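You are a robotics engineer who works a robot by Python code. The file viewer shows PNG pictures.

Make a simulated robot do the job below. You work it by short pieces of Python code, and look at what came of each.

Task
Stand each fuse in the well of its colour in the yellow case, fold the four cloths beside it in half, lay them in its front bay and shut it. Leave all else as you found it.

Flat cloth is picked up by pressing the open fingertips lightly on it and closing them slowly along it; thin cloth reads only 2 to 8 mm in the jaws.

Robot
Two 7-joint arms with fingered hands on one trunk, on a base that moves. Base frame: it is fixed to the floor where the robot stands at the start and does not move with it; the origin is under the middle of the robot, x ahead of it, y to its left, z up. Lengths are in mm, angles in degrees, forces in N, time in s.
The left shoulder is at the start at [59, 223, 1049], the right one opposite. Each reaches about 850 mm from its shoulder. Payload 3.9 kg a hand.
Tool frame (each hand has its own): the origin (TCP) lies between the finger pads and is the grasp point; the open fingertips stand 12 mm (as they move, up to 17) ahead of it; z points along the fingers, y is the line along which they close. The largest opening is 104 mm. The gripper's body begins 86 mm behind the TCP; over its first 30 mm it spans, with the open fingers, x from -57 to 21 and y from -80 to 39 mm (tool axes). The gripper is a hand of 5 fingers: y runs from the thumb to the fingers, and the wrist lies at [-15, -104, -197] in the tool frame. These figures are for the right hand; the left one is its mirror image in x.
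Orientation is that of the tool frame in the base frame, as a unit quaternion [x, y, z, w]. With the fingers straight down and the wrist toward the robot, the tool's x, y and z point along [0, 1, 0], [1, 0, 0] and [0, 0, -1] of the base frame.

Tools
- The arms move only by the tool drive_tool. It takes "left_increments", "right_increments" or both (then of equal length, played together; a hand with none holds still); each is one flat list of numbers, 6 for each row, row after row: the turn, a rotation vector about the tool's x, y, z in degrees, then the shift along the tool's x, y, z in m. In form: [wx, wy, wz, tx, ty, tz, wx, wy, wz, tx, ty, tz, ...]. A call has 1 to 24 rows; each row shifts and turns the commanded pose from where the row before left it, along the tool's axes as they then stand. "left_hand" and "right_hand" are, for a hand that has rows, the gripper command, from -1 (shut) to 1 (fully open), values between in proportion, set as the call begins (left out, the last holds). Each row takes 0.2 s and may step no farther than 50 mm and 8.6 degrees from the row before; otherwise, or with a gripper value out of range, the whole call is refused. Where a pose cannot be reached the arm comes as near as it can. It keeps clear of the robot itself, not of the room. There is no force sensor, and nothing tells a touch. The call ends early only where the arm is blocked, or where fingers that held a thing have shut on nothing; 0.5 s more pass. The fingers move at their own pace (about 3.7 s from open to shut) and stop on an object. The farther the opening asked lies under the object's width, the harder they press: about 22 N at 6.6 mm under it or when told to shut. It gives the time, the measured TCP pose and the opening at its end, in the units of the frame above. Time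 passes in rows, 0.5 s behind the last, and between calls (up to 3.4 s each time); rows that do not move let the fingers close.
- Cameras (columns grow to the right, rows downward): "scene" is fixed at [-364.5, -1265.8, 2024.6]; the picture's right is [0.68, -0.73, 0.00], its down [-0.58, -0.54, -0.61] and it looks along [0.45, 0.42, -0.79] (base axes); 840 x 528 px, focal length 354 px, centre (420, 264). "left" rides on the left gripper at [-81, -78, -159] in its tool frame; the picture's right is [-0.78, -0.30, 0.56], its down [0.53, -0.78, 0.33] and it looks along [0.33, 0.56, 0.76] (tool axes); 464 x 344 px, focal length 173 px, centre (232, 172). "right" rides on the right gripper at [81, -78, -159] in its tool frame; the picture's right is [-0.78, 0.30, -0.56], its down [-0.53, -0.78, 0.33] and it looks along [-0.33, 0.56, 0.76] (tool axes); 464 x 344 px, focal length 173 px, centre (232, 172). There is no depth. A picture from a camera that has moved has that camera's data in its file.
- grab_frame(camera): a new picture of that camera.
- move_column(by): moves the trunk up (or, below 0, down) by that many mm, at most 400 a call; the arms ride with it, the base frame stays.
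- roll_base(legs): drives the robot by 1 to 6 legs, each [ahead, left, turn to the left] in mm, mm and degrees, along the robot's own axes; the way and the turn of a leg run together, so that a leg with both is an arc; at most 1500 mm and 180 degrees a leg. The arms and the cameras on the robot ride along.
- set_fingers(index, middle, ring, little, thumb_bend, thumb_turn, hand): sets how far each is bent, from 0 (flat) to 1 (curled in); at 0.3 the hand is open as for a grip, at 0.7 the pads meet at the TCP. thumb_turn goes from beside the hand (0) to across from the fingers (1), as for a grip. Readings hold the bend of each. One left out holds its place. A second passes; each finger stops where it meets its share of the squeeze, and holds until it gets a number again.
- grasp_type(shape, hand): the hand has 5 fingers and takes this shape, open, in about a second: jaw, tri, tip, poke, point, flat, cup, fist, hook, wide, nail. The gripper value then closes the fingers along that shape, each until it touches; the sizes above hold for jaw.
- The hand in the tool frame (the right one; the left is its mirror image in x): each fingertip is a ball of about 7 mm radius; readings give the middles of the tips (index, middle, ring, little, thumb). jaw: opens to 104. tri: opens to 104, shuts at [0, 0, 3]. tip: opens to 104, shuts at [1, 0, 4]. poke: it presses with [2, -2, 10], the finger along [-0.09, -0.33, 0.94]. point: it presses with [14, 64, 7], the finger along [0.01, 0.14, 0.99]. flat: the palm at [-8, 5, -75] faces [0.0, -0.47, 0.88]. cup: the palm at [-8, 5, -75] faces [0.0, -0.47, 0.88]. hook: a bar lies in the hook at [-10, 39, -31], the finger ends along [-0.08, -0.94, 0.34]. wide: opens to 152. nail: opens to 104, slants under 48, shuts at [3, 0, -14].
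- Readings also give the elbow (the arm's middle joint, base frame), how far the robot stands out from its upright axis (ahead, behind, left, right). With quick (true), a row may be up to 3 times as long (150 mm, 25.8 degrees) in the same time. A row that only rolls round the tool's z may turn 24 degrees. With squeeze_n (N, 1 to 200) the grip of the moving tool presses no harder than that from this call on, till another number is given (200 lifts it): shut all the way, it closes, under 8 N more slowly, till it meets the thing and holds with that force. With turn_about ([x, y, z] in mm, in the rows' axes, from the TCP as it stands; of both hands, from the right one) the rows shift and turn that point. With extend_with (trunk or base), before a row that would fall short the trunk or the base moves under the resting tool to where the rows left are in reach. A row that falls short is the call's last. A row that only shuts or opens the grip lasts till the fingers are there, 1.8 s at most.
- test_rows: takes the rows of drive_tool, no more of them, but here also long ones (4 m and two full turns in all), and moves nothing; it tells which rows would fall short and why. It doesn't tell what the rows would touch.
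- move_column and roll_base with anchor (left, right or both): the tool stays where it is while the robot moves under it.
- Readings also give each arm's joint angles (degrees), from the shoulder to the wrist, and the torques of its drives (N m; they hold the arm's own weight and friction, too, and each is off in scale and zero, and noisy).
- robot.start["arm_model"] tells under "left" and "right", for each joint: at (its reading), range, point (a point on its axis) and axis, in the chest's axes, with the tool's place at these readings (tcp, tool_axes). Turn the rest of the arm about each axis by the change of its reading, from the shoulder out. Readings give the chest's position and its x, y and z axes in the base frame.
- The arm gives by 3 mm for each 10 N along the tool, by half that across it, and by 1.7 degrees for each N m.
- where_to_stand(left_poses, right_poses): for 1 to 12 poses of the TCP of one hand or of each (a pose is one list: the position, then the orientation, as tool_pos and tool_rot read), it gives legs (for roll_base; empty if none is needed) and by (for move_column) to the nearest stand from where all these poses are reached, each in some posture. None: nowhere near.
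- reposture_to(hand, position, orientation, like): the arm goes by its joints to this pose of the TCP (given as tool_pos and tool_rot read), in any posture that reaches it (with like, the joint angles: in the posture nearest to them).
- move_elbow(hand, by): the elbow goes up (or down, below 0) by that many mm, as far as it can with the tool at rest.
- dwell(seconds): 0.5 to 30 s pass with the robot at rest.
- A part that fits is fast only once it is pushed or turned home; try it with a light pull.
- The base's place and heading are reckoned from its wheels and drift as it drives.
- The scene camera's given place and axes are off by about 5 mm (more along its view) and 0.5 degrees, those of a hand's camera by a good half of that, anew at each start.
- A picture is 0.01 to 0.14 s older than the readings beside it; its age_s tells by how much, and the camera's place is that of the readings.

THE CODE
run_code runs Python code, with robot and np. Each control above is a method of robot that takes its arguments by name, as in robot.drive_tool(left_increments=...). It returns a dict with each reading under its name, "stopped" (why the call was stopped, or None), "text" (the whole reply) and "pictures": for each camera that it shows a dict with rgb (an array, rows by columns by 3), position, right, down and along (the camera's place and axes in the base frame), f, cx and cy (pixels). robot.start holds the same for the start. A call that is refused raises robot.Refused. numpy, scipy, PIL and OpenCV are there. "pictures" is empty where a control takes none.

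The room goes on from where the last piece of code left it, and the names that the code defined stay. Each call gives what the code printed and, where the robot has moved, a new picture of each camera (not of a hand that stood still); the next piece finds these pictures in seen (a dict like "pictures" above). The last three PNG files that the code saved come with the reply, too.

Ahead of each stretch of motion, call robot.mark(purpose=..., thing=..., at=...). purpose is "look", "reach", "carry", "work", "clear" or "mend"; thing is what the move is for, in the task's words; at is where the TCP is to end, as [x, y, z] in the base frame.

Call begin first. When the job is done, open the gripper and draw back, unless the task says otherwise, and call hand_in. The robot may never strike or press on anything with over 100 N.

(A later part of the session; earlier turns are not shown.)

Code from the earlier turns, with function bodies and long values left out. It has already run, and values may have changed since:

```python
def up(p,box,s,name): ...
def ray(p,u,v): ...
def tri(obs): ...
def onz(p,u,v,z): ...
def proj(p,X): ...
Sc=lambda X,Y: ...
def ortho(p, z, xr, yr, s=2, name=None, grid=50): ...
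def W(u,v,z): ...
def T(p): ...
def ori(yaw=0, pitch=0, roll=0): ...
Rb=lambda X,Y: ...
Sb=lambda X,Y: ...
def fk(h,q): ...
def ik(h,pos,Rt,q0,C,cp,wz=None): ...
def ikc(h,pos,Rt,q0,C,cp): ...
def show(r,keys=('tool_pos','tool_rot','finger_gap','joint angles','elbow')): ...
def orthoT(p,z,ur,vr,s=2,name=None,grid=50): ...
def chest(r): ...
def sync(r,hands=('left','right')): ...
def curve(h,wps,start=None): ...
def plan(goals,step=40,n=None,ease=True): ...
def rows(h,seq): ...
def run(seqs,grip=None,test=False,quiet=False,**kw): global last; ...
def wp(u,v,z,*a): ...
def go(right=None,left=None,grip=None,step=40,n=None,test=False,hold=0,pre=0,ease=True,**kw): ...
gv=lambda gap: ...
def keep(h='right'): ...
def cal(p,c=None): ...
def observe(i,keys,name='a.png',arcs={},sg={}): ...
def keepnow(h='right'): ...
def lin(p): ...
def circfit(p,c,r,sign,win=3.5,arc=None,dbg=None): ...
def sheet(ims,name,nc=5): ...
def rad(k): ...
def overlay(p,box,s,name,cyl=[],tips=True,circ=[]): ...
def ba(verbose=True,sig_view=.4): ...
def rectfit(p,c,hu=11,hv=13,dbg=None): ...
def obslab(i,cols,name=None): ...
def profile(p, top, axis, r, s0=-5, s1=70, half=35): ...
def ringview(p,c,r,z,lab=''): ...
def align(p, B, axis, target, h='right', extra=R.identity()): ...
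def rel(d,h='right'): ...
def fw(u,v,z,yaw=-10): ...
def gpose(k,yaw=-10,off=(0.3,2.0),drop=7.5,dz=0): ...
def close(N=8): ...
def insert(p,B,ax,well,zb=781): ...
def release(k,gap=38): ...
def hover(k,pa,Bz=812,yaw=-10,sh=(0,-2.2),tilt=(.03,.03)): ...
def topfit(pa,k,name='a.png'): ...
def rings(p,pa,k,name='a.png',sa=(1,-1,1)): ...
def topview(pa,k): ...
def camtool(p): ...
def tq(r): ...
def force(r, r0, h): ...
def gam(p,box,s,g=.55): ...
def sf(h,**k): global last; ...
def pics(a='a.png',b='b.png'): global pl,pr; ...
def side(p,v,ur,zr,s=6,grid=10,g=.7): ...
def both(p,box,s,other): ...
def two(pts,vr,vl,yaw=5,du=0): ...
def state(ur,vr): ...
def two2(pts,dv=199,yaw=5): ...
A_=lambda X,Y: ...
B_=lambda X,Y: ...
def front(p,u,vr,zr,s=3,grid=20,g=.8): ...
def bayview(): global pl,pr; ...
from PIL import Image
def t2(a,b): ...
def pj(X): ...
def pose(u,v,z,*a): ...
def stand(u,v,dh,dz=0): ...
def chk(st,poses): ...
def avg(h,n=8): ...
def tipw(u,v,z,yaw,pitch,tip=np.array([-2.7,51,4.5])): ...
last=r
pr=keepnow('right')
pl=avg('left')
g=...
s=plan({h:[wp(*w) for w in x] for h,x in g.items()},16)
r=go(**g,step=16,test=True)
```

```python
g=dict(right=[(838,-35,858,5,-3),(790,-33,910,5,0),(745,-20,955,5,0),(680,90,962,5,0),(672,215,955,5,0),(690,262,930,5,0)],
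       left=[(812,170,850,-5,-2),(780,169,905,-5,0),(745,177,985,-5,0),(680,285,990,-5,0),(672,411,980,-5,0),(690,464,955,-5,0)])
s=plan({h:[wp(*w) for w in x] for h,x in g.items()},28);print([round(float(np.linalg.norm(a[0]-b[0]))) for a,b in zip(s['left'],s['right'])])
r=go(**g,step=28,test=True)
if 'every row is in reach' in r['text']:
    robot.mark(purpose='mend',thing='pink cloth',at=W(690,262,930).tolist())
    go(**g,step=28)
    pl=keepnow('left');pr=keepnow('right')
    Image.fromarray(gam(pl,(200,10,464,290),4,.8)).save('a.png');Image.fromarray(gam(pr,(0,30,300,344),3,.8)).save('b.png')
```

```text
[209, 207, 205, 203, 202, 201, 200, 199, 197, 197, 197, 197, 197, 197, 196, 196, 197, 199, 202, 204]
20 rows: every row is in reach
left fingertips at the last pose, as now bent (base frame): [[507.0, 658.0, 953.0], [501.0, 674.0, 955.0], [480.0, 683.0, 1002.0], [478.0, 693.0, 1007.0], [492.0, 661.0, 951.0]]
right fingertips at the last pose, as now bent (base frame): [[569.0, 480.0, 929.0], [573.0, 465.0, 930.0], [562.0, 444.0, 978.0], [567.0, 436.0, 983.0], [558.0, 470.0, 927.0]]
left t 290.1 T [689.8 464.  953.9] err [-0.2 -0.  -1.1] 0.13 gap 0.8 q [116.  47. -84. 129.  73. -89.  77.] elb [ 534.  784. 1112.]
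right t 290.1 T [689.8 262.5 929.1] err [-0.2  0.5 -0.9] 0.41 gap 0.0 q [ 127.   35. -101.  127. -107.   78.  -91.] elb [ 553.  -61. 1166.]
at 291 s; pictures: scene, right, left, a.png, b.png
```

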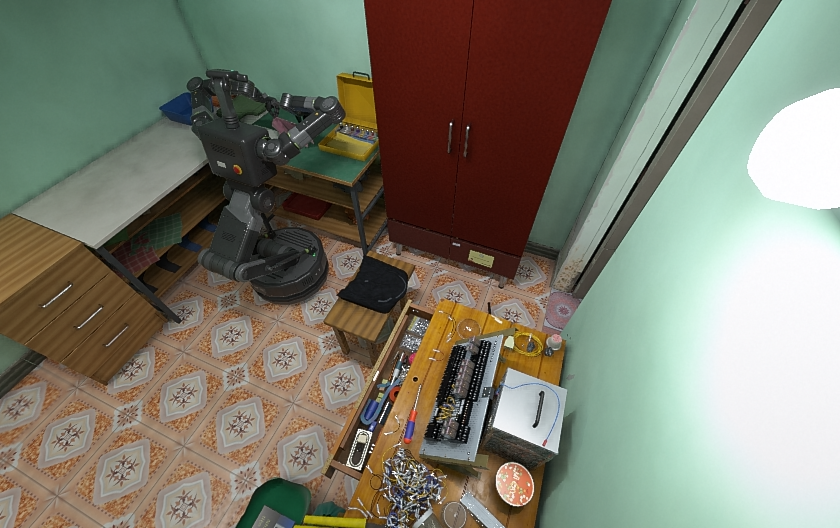

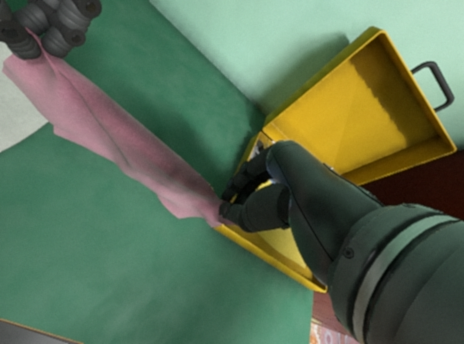

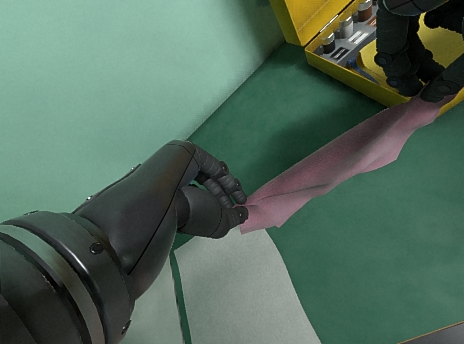

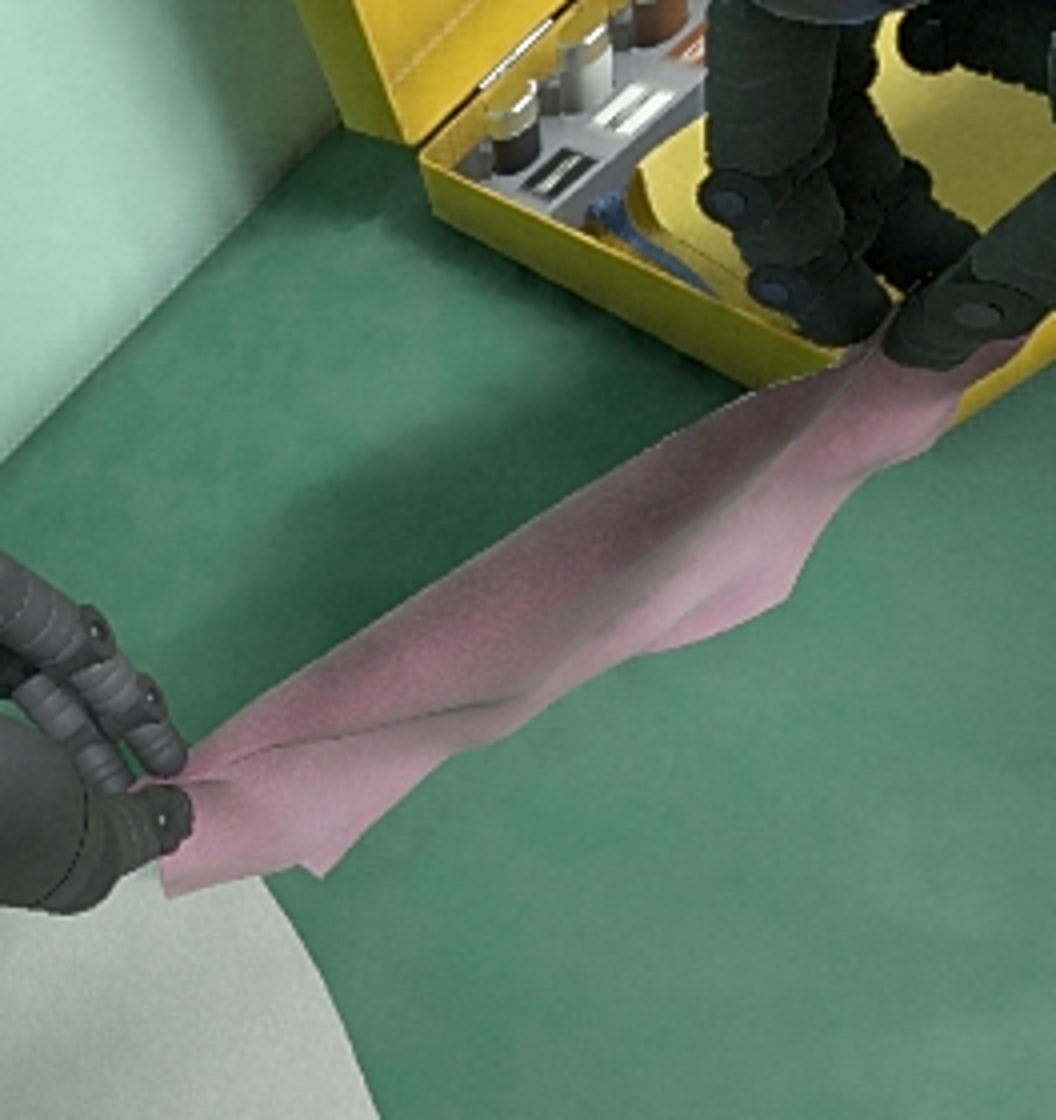

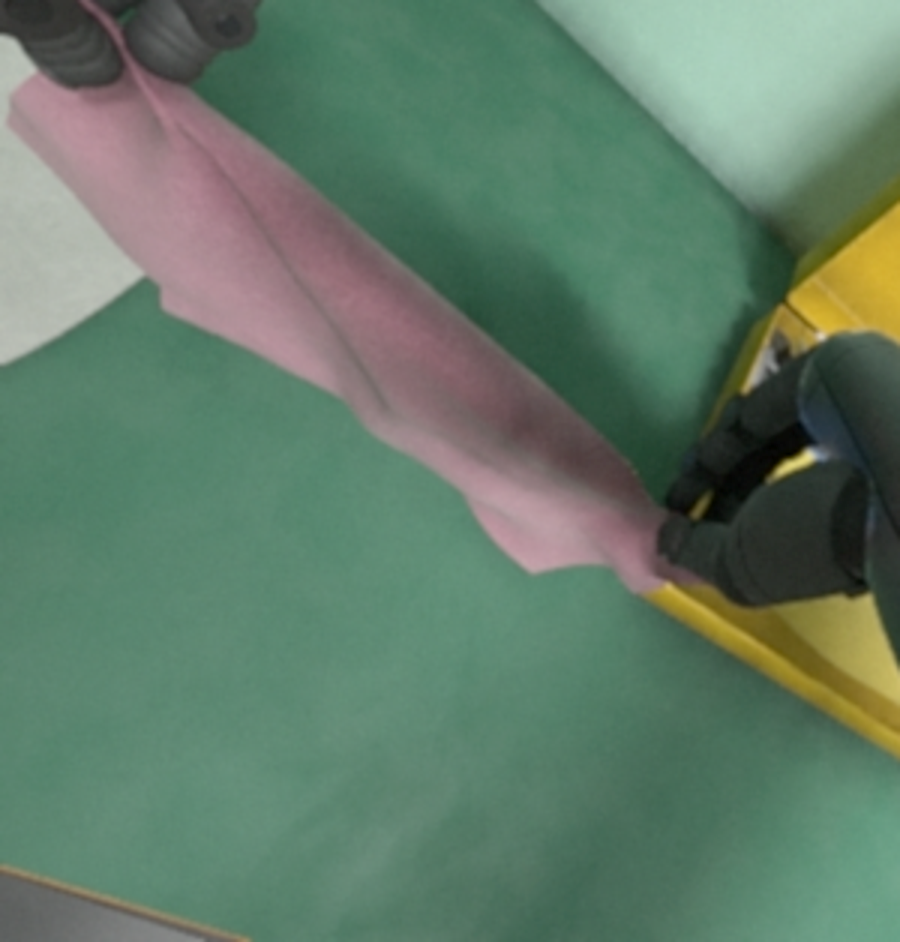

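```python
L=cal(pl);Rr=cal(pr);print('FL',t2((280.5,229.3),(54.3,133.3)))
g=dict(left=[(715,465,935,-5,0),(765,466,922,-5,0),(788,467,903,-5,0),(775,467,885,-5,0),(757,467,872,-5,0),(778,468,858,-5,0),(800,468,835,-5,0),(811,469,808,-5,0)],
       right=[(715,262,915,5,0),(765,262,912,5,0),(785,262,912,5,0),(778,262,912,5,0),(770,262,908,5,0),(795,262,885,5,0),(825,262,850,5,0),(845,262,815,5,0)])
s=plan({h:[wp(*w) for w in x] for h,x in g.items()},16);print([round(float(np.linalg.norm(a[0]-b[0]))) for a,b in zip(s['left'],s['right'])])
r=go(**g,step=16,test=True)
if 'every row is in reach' in r['text']:
    go(**g,step=16)
    r0=last
    state((660,920),(200,530))
```

```text
FL (array([675.5, 465.3, 827.7]), [3.6, 3.6])
[204, 204, 204, 204, 204, 204, 205, 205, 206, 208, 209, 209, 208, 208, 208, 208, 209, 209, 210]
19 rows: every row is in reach
left fingertips at the last pose, as now bent (base frame): [[620.0, 702.0, 806.0], [614.0, 718.0, 808.0], [593.0, 727.0, 855.0], [591.0, 737.0, 860.0], [605.0, 705.0, 804.0]]
right fingertips at the last pose, as now bent (base frame): [[716.0, 531.0, 814.0], [720.0, 515.0, 815.0], [709.0, 495.0, 863.0], [714.0, 486.0, 868.0], [705.0, 521.0, 812.0]]
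left t 295.4 T [811.  468.8 807.3] err [ 0.  -0.2 -0.7] 0.13 gap 0.8 q [ 97.  41. -93. 107.  52. -69.  69.] elb [ 564.  759. 1031.]
right t 295.4 T [844.6 262.8 814.5] err [-0.4  0.8 -0.5] 0.41 gap 0.0 q [ 109.   27. -109.   95. -120.   60. -105.] elb [ 599.  -20. 1089.]
torq L [16.05, 0.65, 7.17, 0.41, -0.78, 0.27, -0.12] R [12.72, 0.64, 4.2, -1.84, -0.86, -0.01, -0.02]
tips L [[-6.8, 4.5, 1.2], [9.9, 1.9, -1.0], [24.3, -16.1, -48.2], [33.8, -15.5, -52.9], [-0.4, -10.0, 3.6]] 
tips R [[5.7, 5.4, 0.3], [-9.7, 2.0, 0.2], [-24.5, -15.9, -48.1], [-33.6, -14.8, -53.5], [1.2, -9.0, 3.0]]
[0. 0. 0.] [0. 0. 0.] [811.  468.8 807.3] [844.6 262.8 814.5]
at 295 s; pictures: scene, right, left, a.png, b.png, c.png
```

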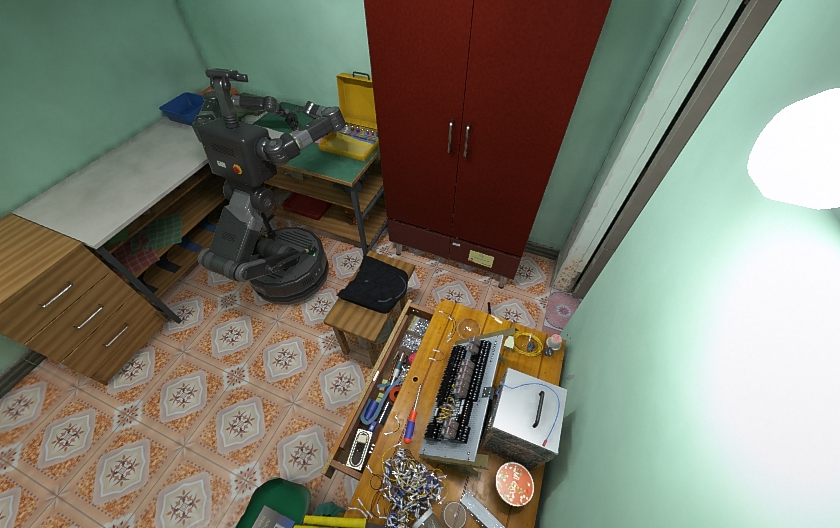

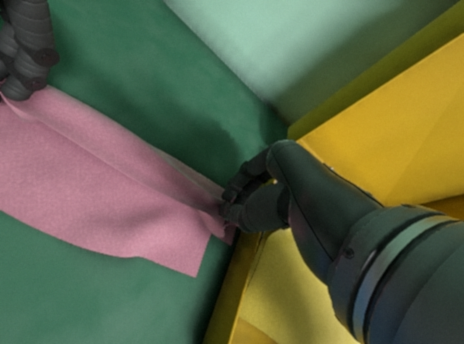

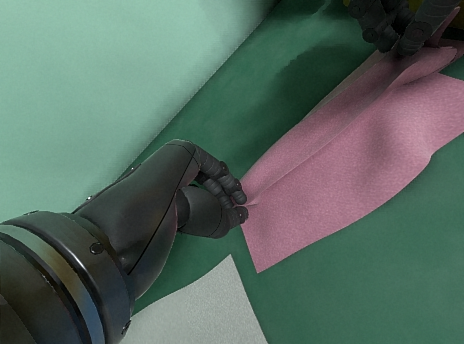

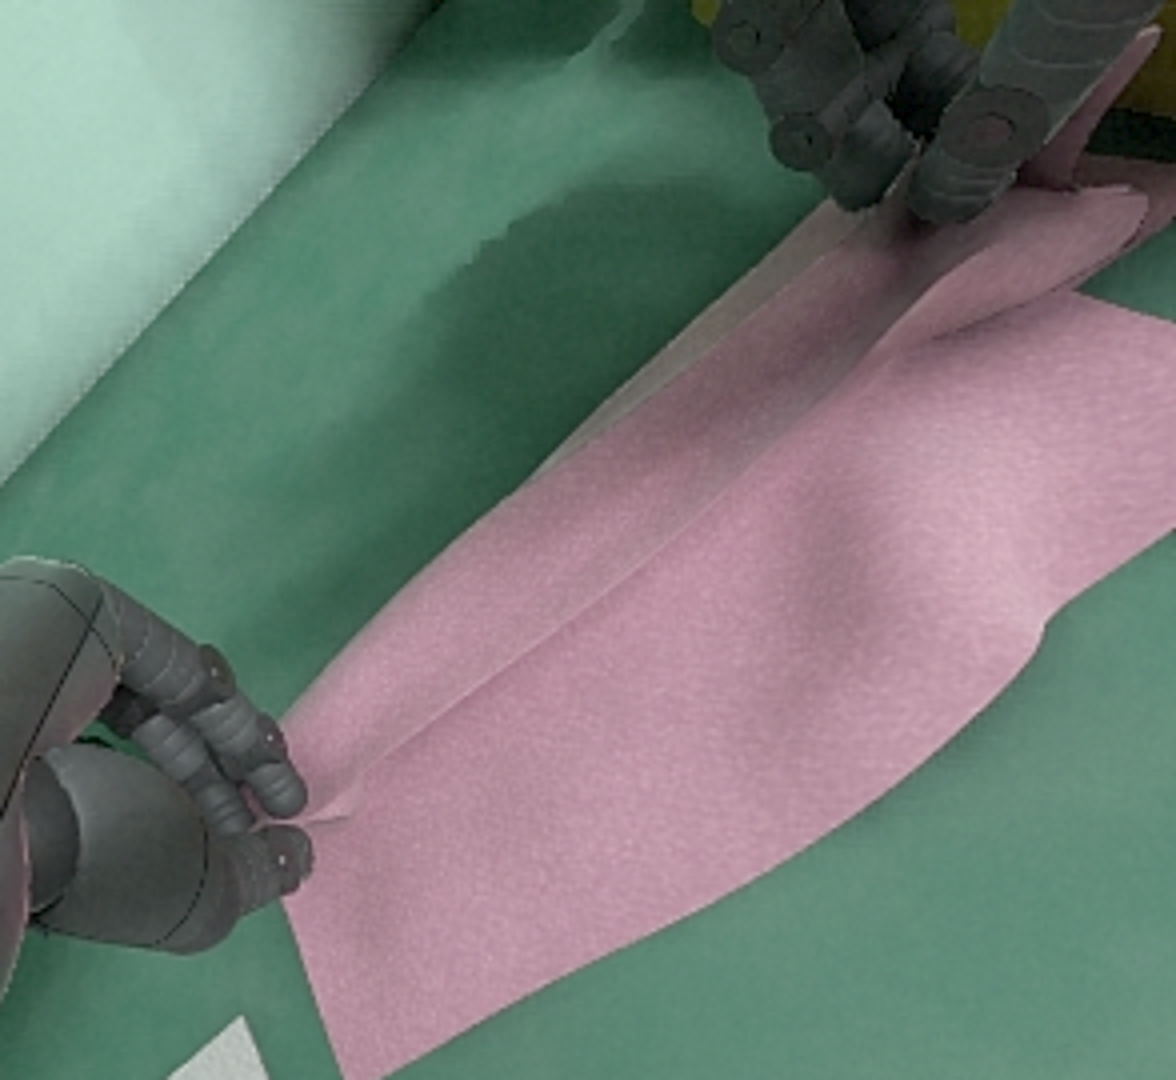

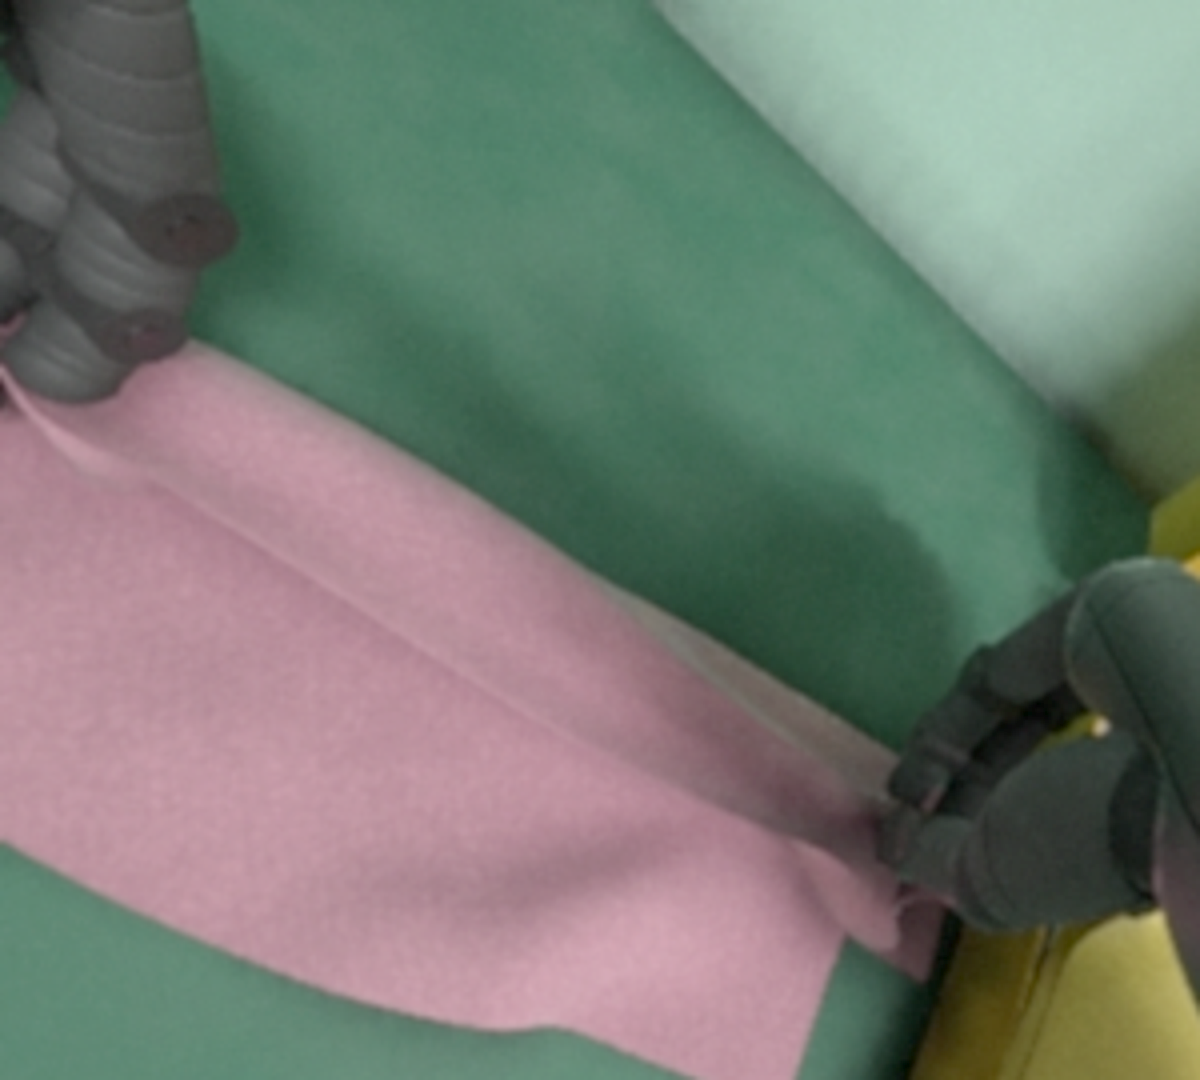

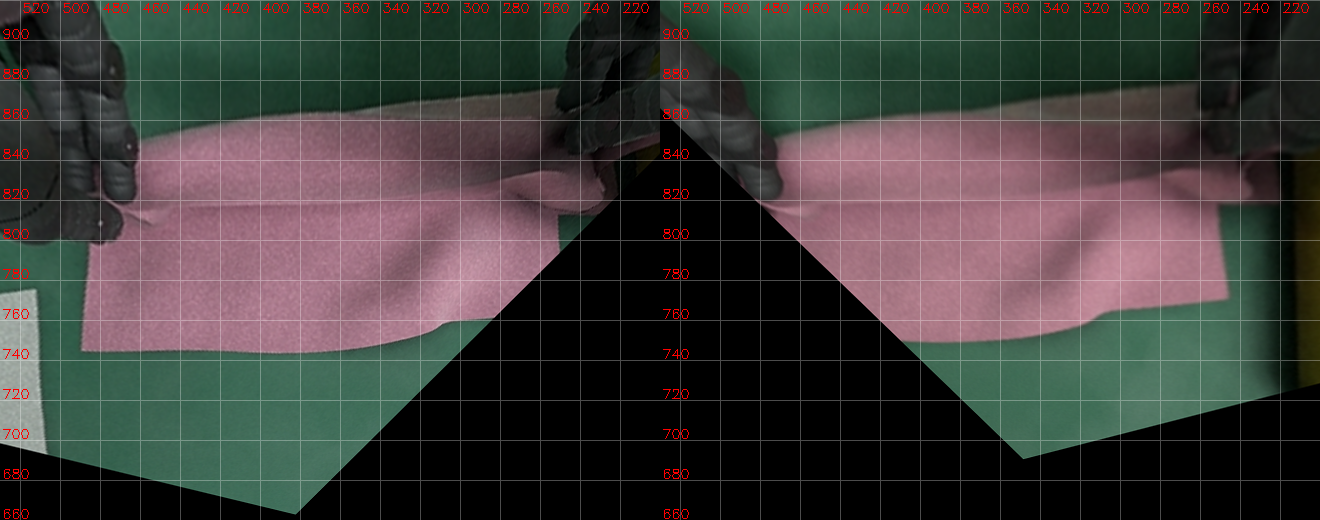

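```python
robot.mark(purpose='mend',thing='pink cloth',at=W(830,460,792).tolist())
sf('left',index=.42,middle=.42,thumb_bend=.68)
state((660,920),(200,530))
```

```text
left 296.6 None [0.46, 0.49, 0.92, 0.92, 0.68, 1.0] [[-5.9, 38.3, 5.7], [11.2, 33.6, 5.5], [24.3, -16.1, -48.2], [33.8, -15.5, -52.9], [-0.3, -10.7, 3.4]] 34.0
torq L [16.62, -0.88, 7.58, 0.46, -0.67, 0.48, -0.01] R [12.6, -0.76, 4.49, -1.69, -0.68, -0.11, 0.0]
tips L [[-5.9, 38.3, 5.7], [11.2, 33.6, 5.5], [24.3, -16.1, -48.2], [33.8, -15.5, -52.9], [-0.3, -10.7, 3.4]] 
tips R [[5.7, 5.4, 0.3], [-9.7, 2.0, 0.2], [-24.5, -15.9, -48.1], [-33.6, -14.8, -53.5], [1.2, -9.0, 3.0]]
[-1.5  2.6  0.1] [-0.8 -2.4  0.8] [811.  469.2 807. ] [844.8 262.7 814.8]
at 297 s; pictures: scene, left, a.png, b.png, c.png
```

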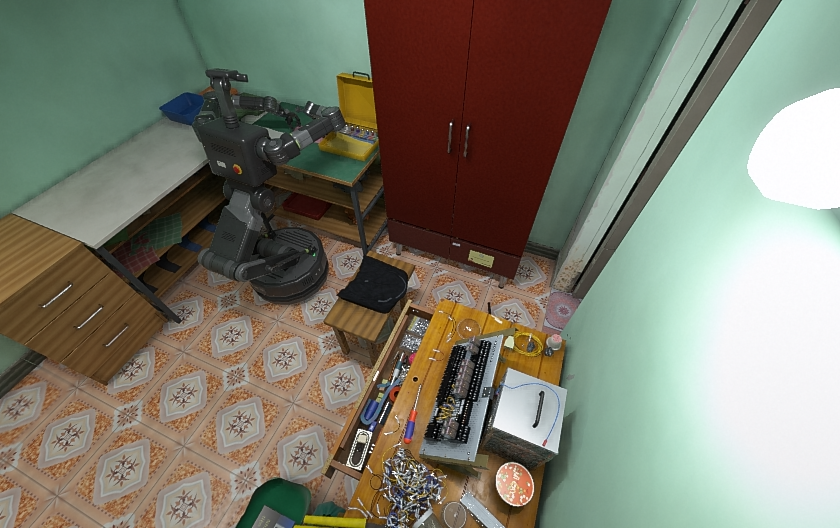

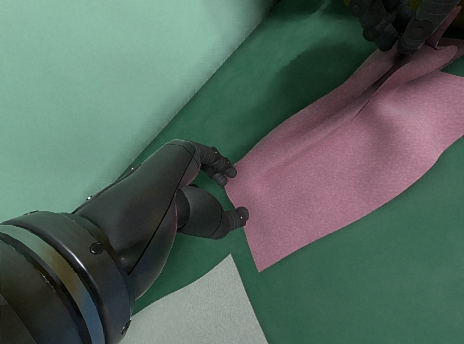

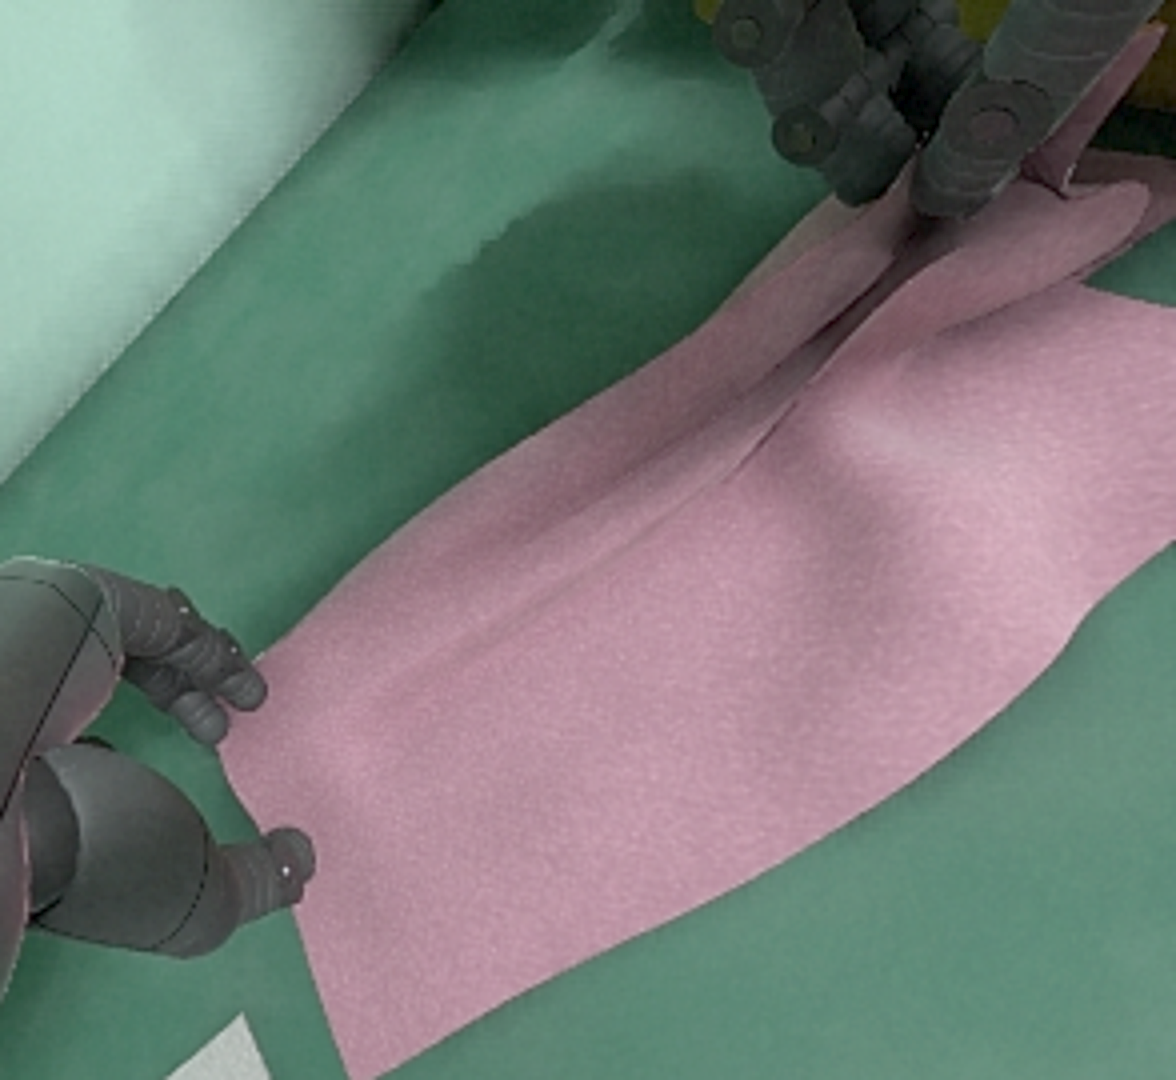

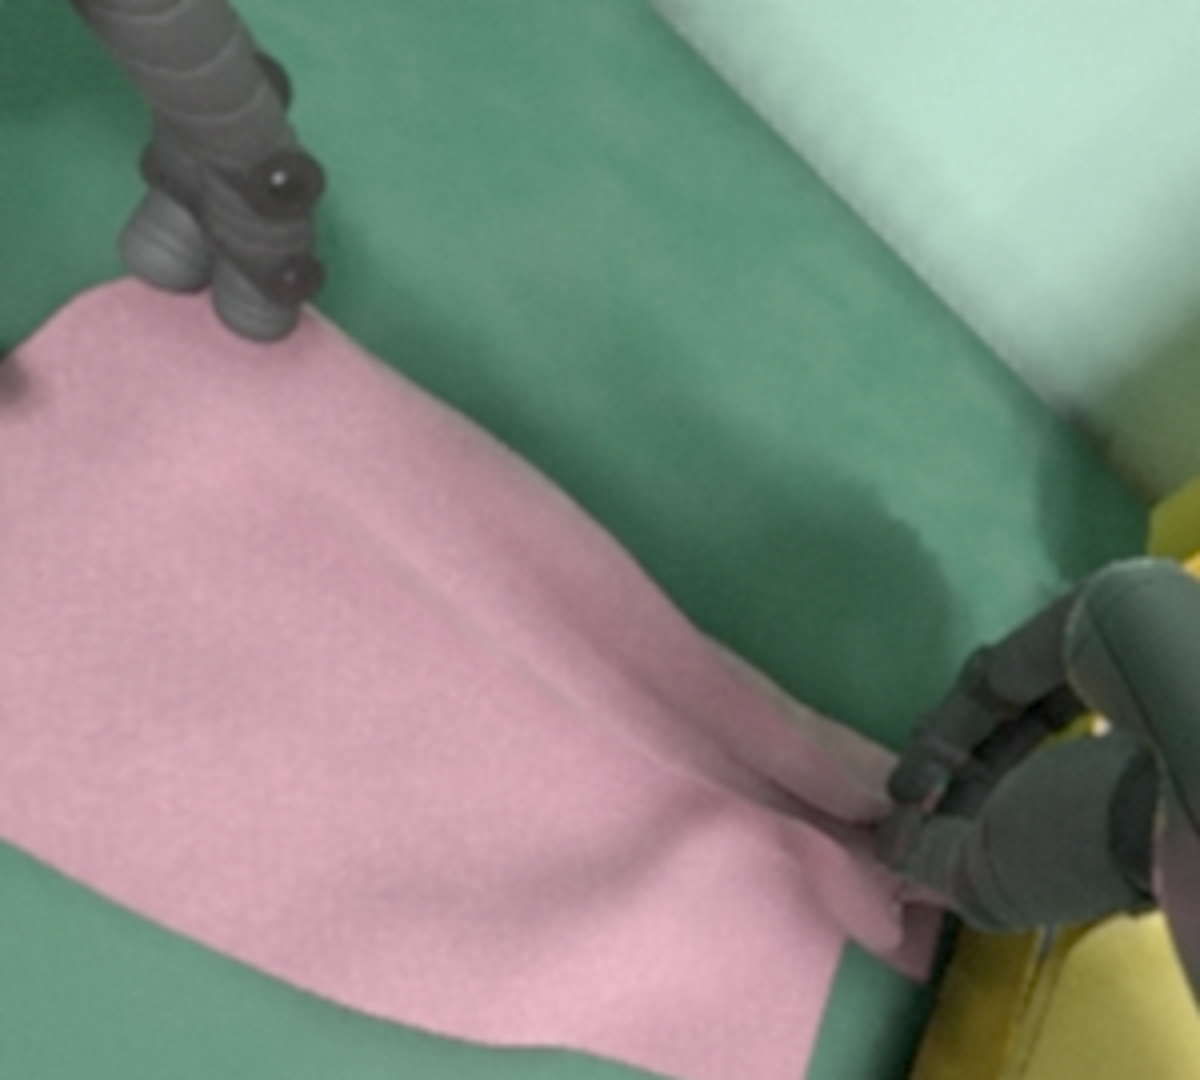

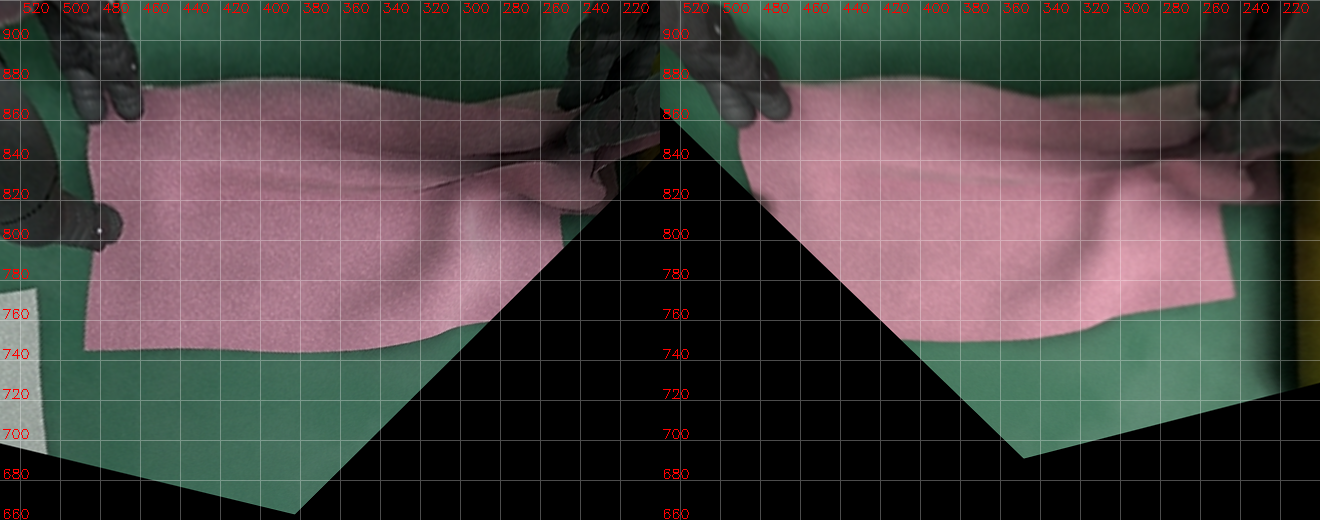

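```python
r0=go(left=[(830,463,818,-5,-2),(853,455,812,-5,-3.5),(854,455,800,-5,-3.5)],step=15)
r=go(left=[(854,455,792.3,-5,-3.5)],n=2)
print(force(last,r0,'left'))
sf('left',index=.6,middle=.6)
state((660,920),(200,530))
```

```text
left t 298.4 T [854.4 455.  799.1] err [ 0.4  0.  -0.9] 0.33 gap 39.8 q [ 98.  34. -94.  93.  58. -66.  61.] elb [ 587.  725. 1031.]
left t 299.0 T [855.3 454.7 794.5] err [ 1.3 -0.3  2.2] 0.5 gap 39.8 q [ 97.  34. -94.  92.  58. -66.  62.] elb [ 587.  725. 1028.]
[1.5 0.3 3.8]
left 300.2 None [0.6, 0.47, 0.92, 0.92, 0.69, 1.0] [[-5.9, 20.0, 4.4], [11.7, 37.2, 3.8], [24.3, -16.1, -48.2], [33.8, -15.5, -52.9], [-0.3, -10.7, 3.4]] 16.3
torq L [14.75, -0.57, 5.36, 0.92, 0.41, -0.06, -0.05] R [12.84, 0.2, 4.67, -1.71, -0.7, -0.11, -0.07]
tips L [[-5.9, 20.0, 4.4], [11.7, 37.2, 3.8], [24.3, -16.1, -48.2], [33.8, -15.5, -52.9], [-0.3, -10.7, 3.4]] 
tips R [[5.7, 5.4, 0.3], [-9.7, 2.0, 0.2], [-24.5, -15.9, -48.1], [-33.6, -14.8, -53.5], [1.2, -9.0, 3.0]]
[ 4.5 -1.1  4.4] [ 0.5  0.4 -0.6] [856.2 454.2 794.5] [844.7 262.5 814.6]
at 300 s; pictures: scene, left, a.png, b.png, c.png
```

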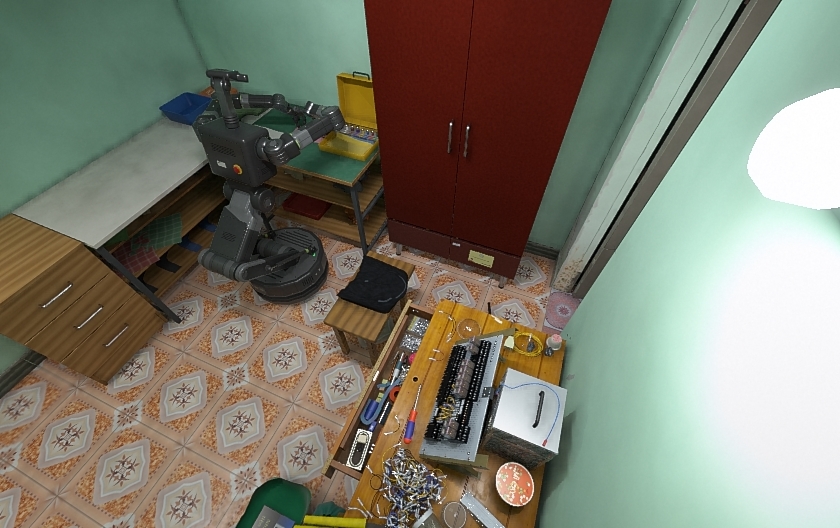

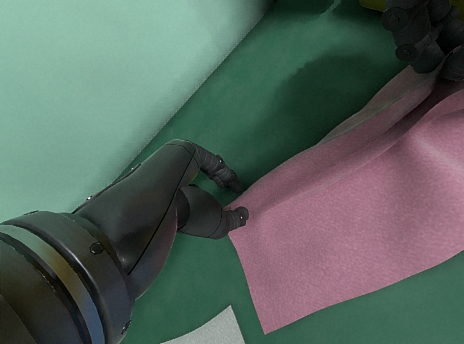

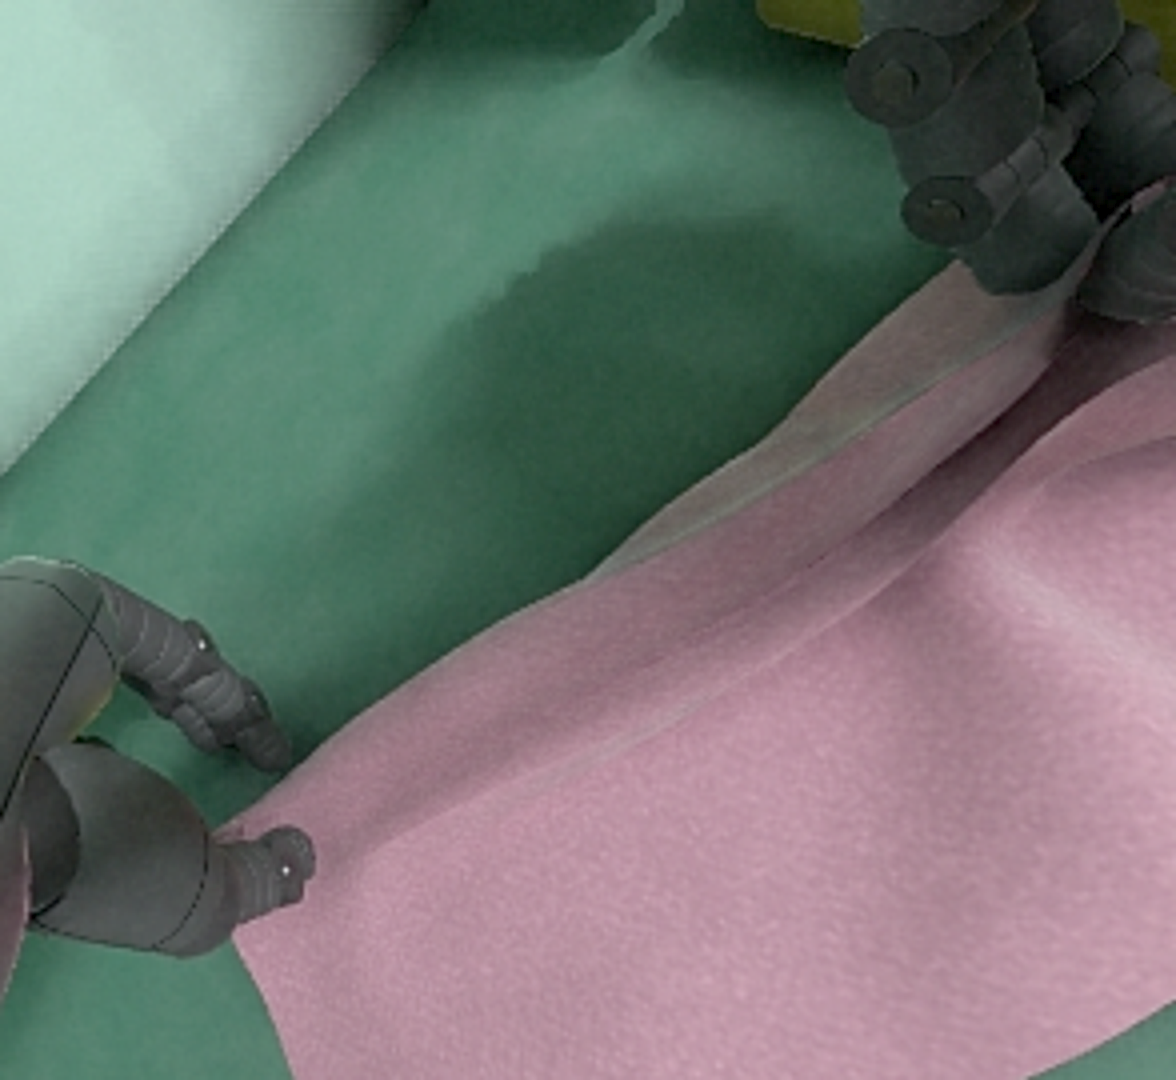

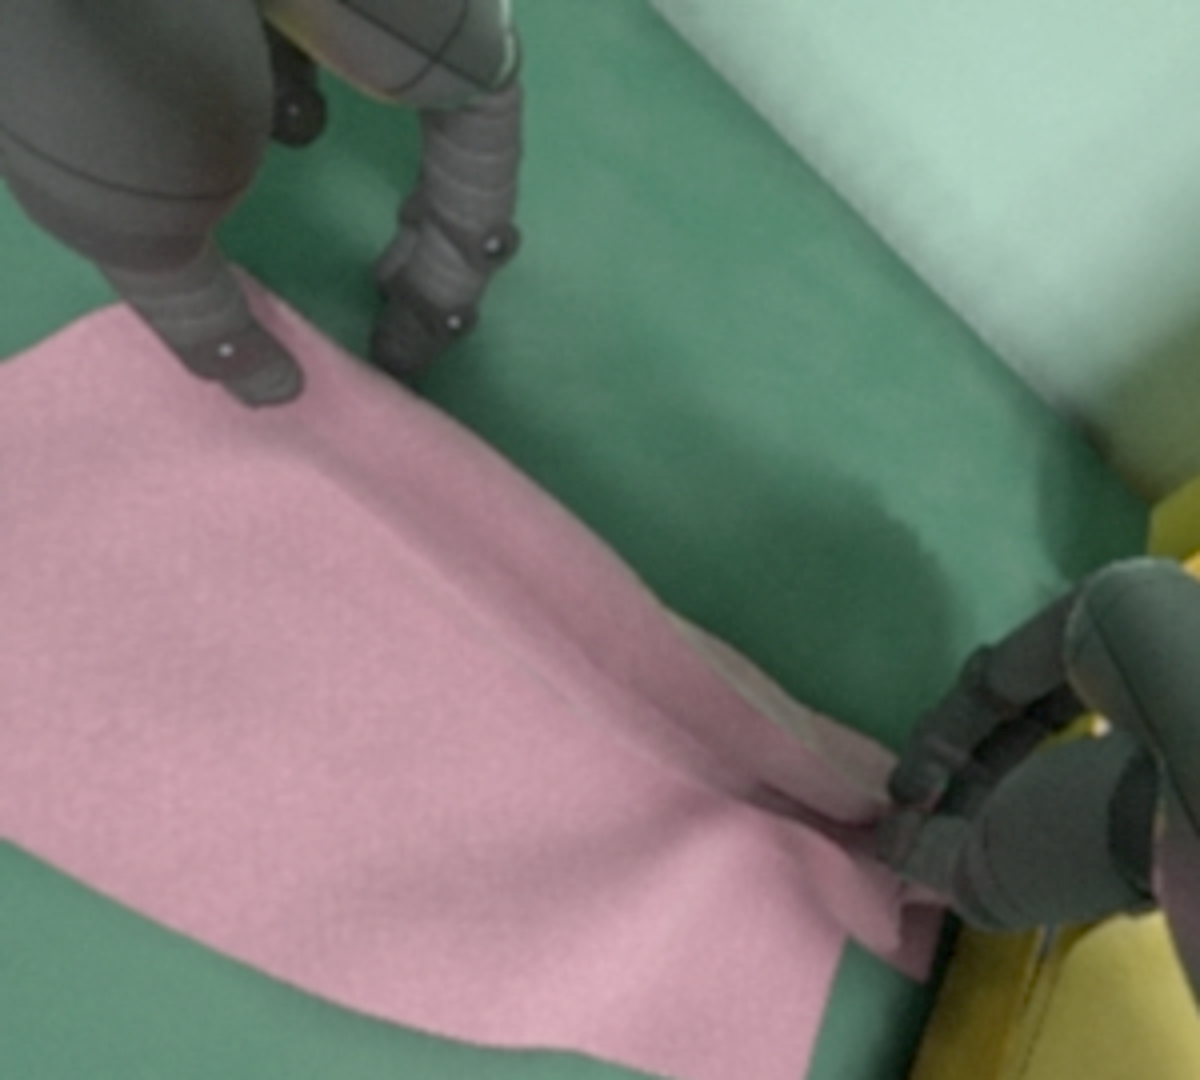

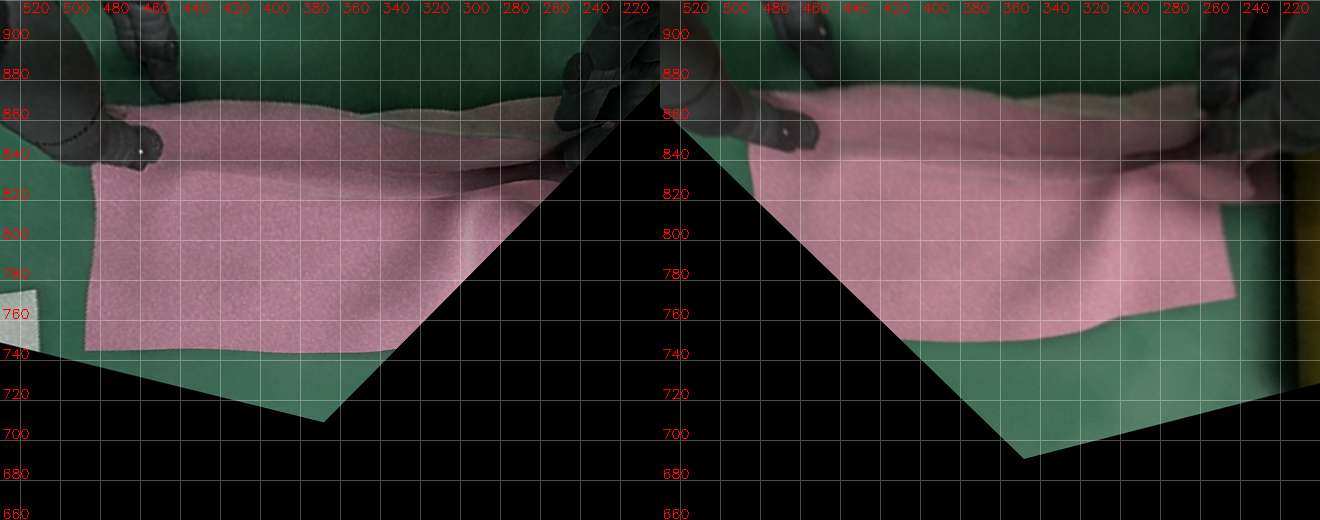

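```python
r=go(left=[(853,455,800,-5,-2.5),(847,455,799,-5,-2),(847,455,793.3,-5,-2)],n=4)
sf('left',index=.62,middle=.62)
sf('left',index=.73,middle=.73)
state((660,920),(200,530))
```

```text
left t 301.4 T [847.5 454.7 793.7] err [ 0.5 -0.3  0.4] 0.16 gap 16.1 q [ 97.  35. -94.  95.  55. -66.  64.] elb [ 584.  731. 1027.]
left 302.8 None [0.62, 0.63, 0.92, 0.92, 0.68, 1.0] [[-5.3, 17.5, 4.3], [11.0, 15.2, 5.4], [24.3, -16.1, -48.2], [33.8, -15.5, -52.9], [-0.9, -10.5, 3.2]] 13.2
left 303.7 None [0.72, 0.72, 0.92, 0.92, 0.68, 1.0] [[-6.5, 2.5, 1.1], [9.8, 3.6, 0.4], [24.3, -16.1, -48.2], [33.8, -15.5, -52.9], [0.1, -12.7, 3.4]] 1.6
torq L [15.59, -1.18, 6.25, 0.66, -0.11, 0.32, -0.07] R [12.34, -0.3, 4.21, -2.38, -0.67, 0.04, -0.1]
tips L [[-6.5, 2.5, 1.1], [9.8, 3.6, 0.4], [24.3, -16.1, -48.2], [33.8, -15.5, -52.9], [0.1, -12.7, 3.4]] 
tips R [[5.7, 5.4, 0.3], [-9.7, 2.0, 0.2], [-24.5, -15.9, -48.1], [-33.6, -14.8, -53.5], [1.2, -9.0, 3.0]]
[1.9 0.4 4. ] [-2.  -0.7  1.6] [847.6 455.6 794.2] [844.6 263.1 814.9]
at 304 s; pictures: scene, left, a.png, b.png, c.png
```

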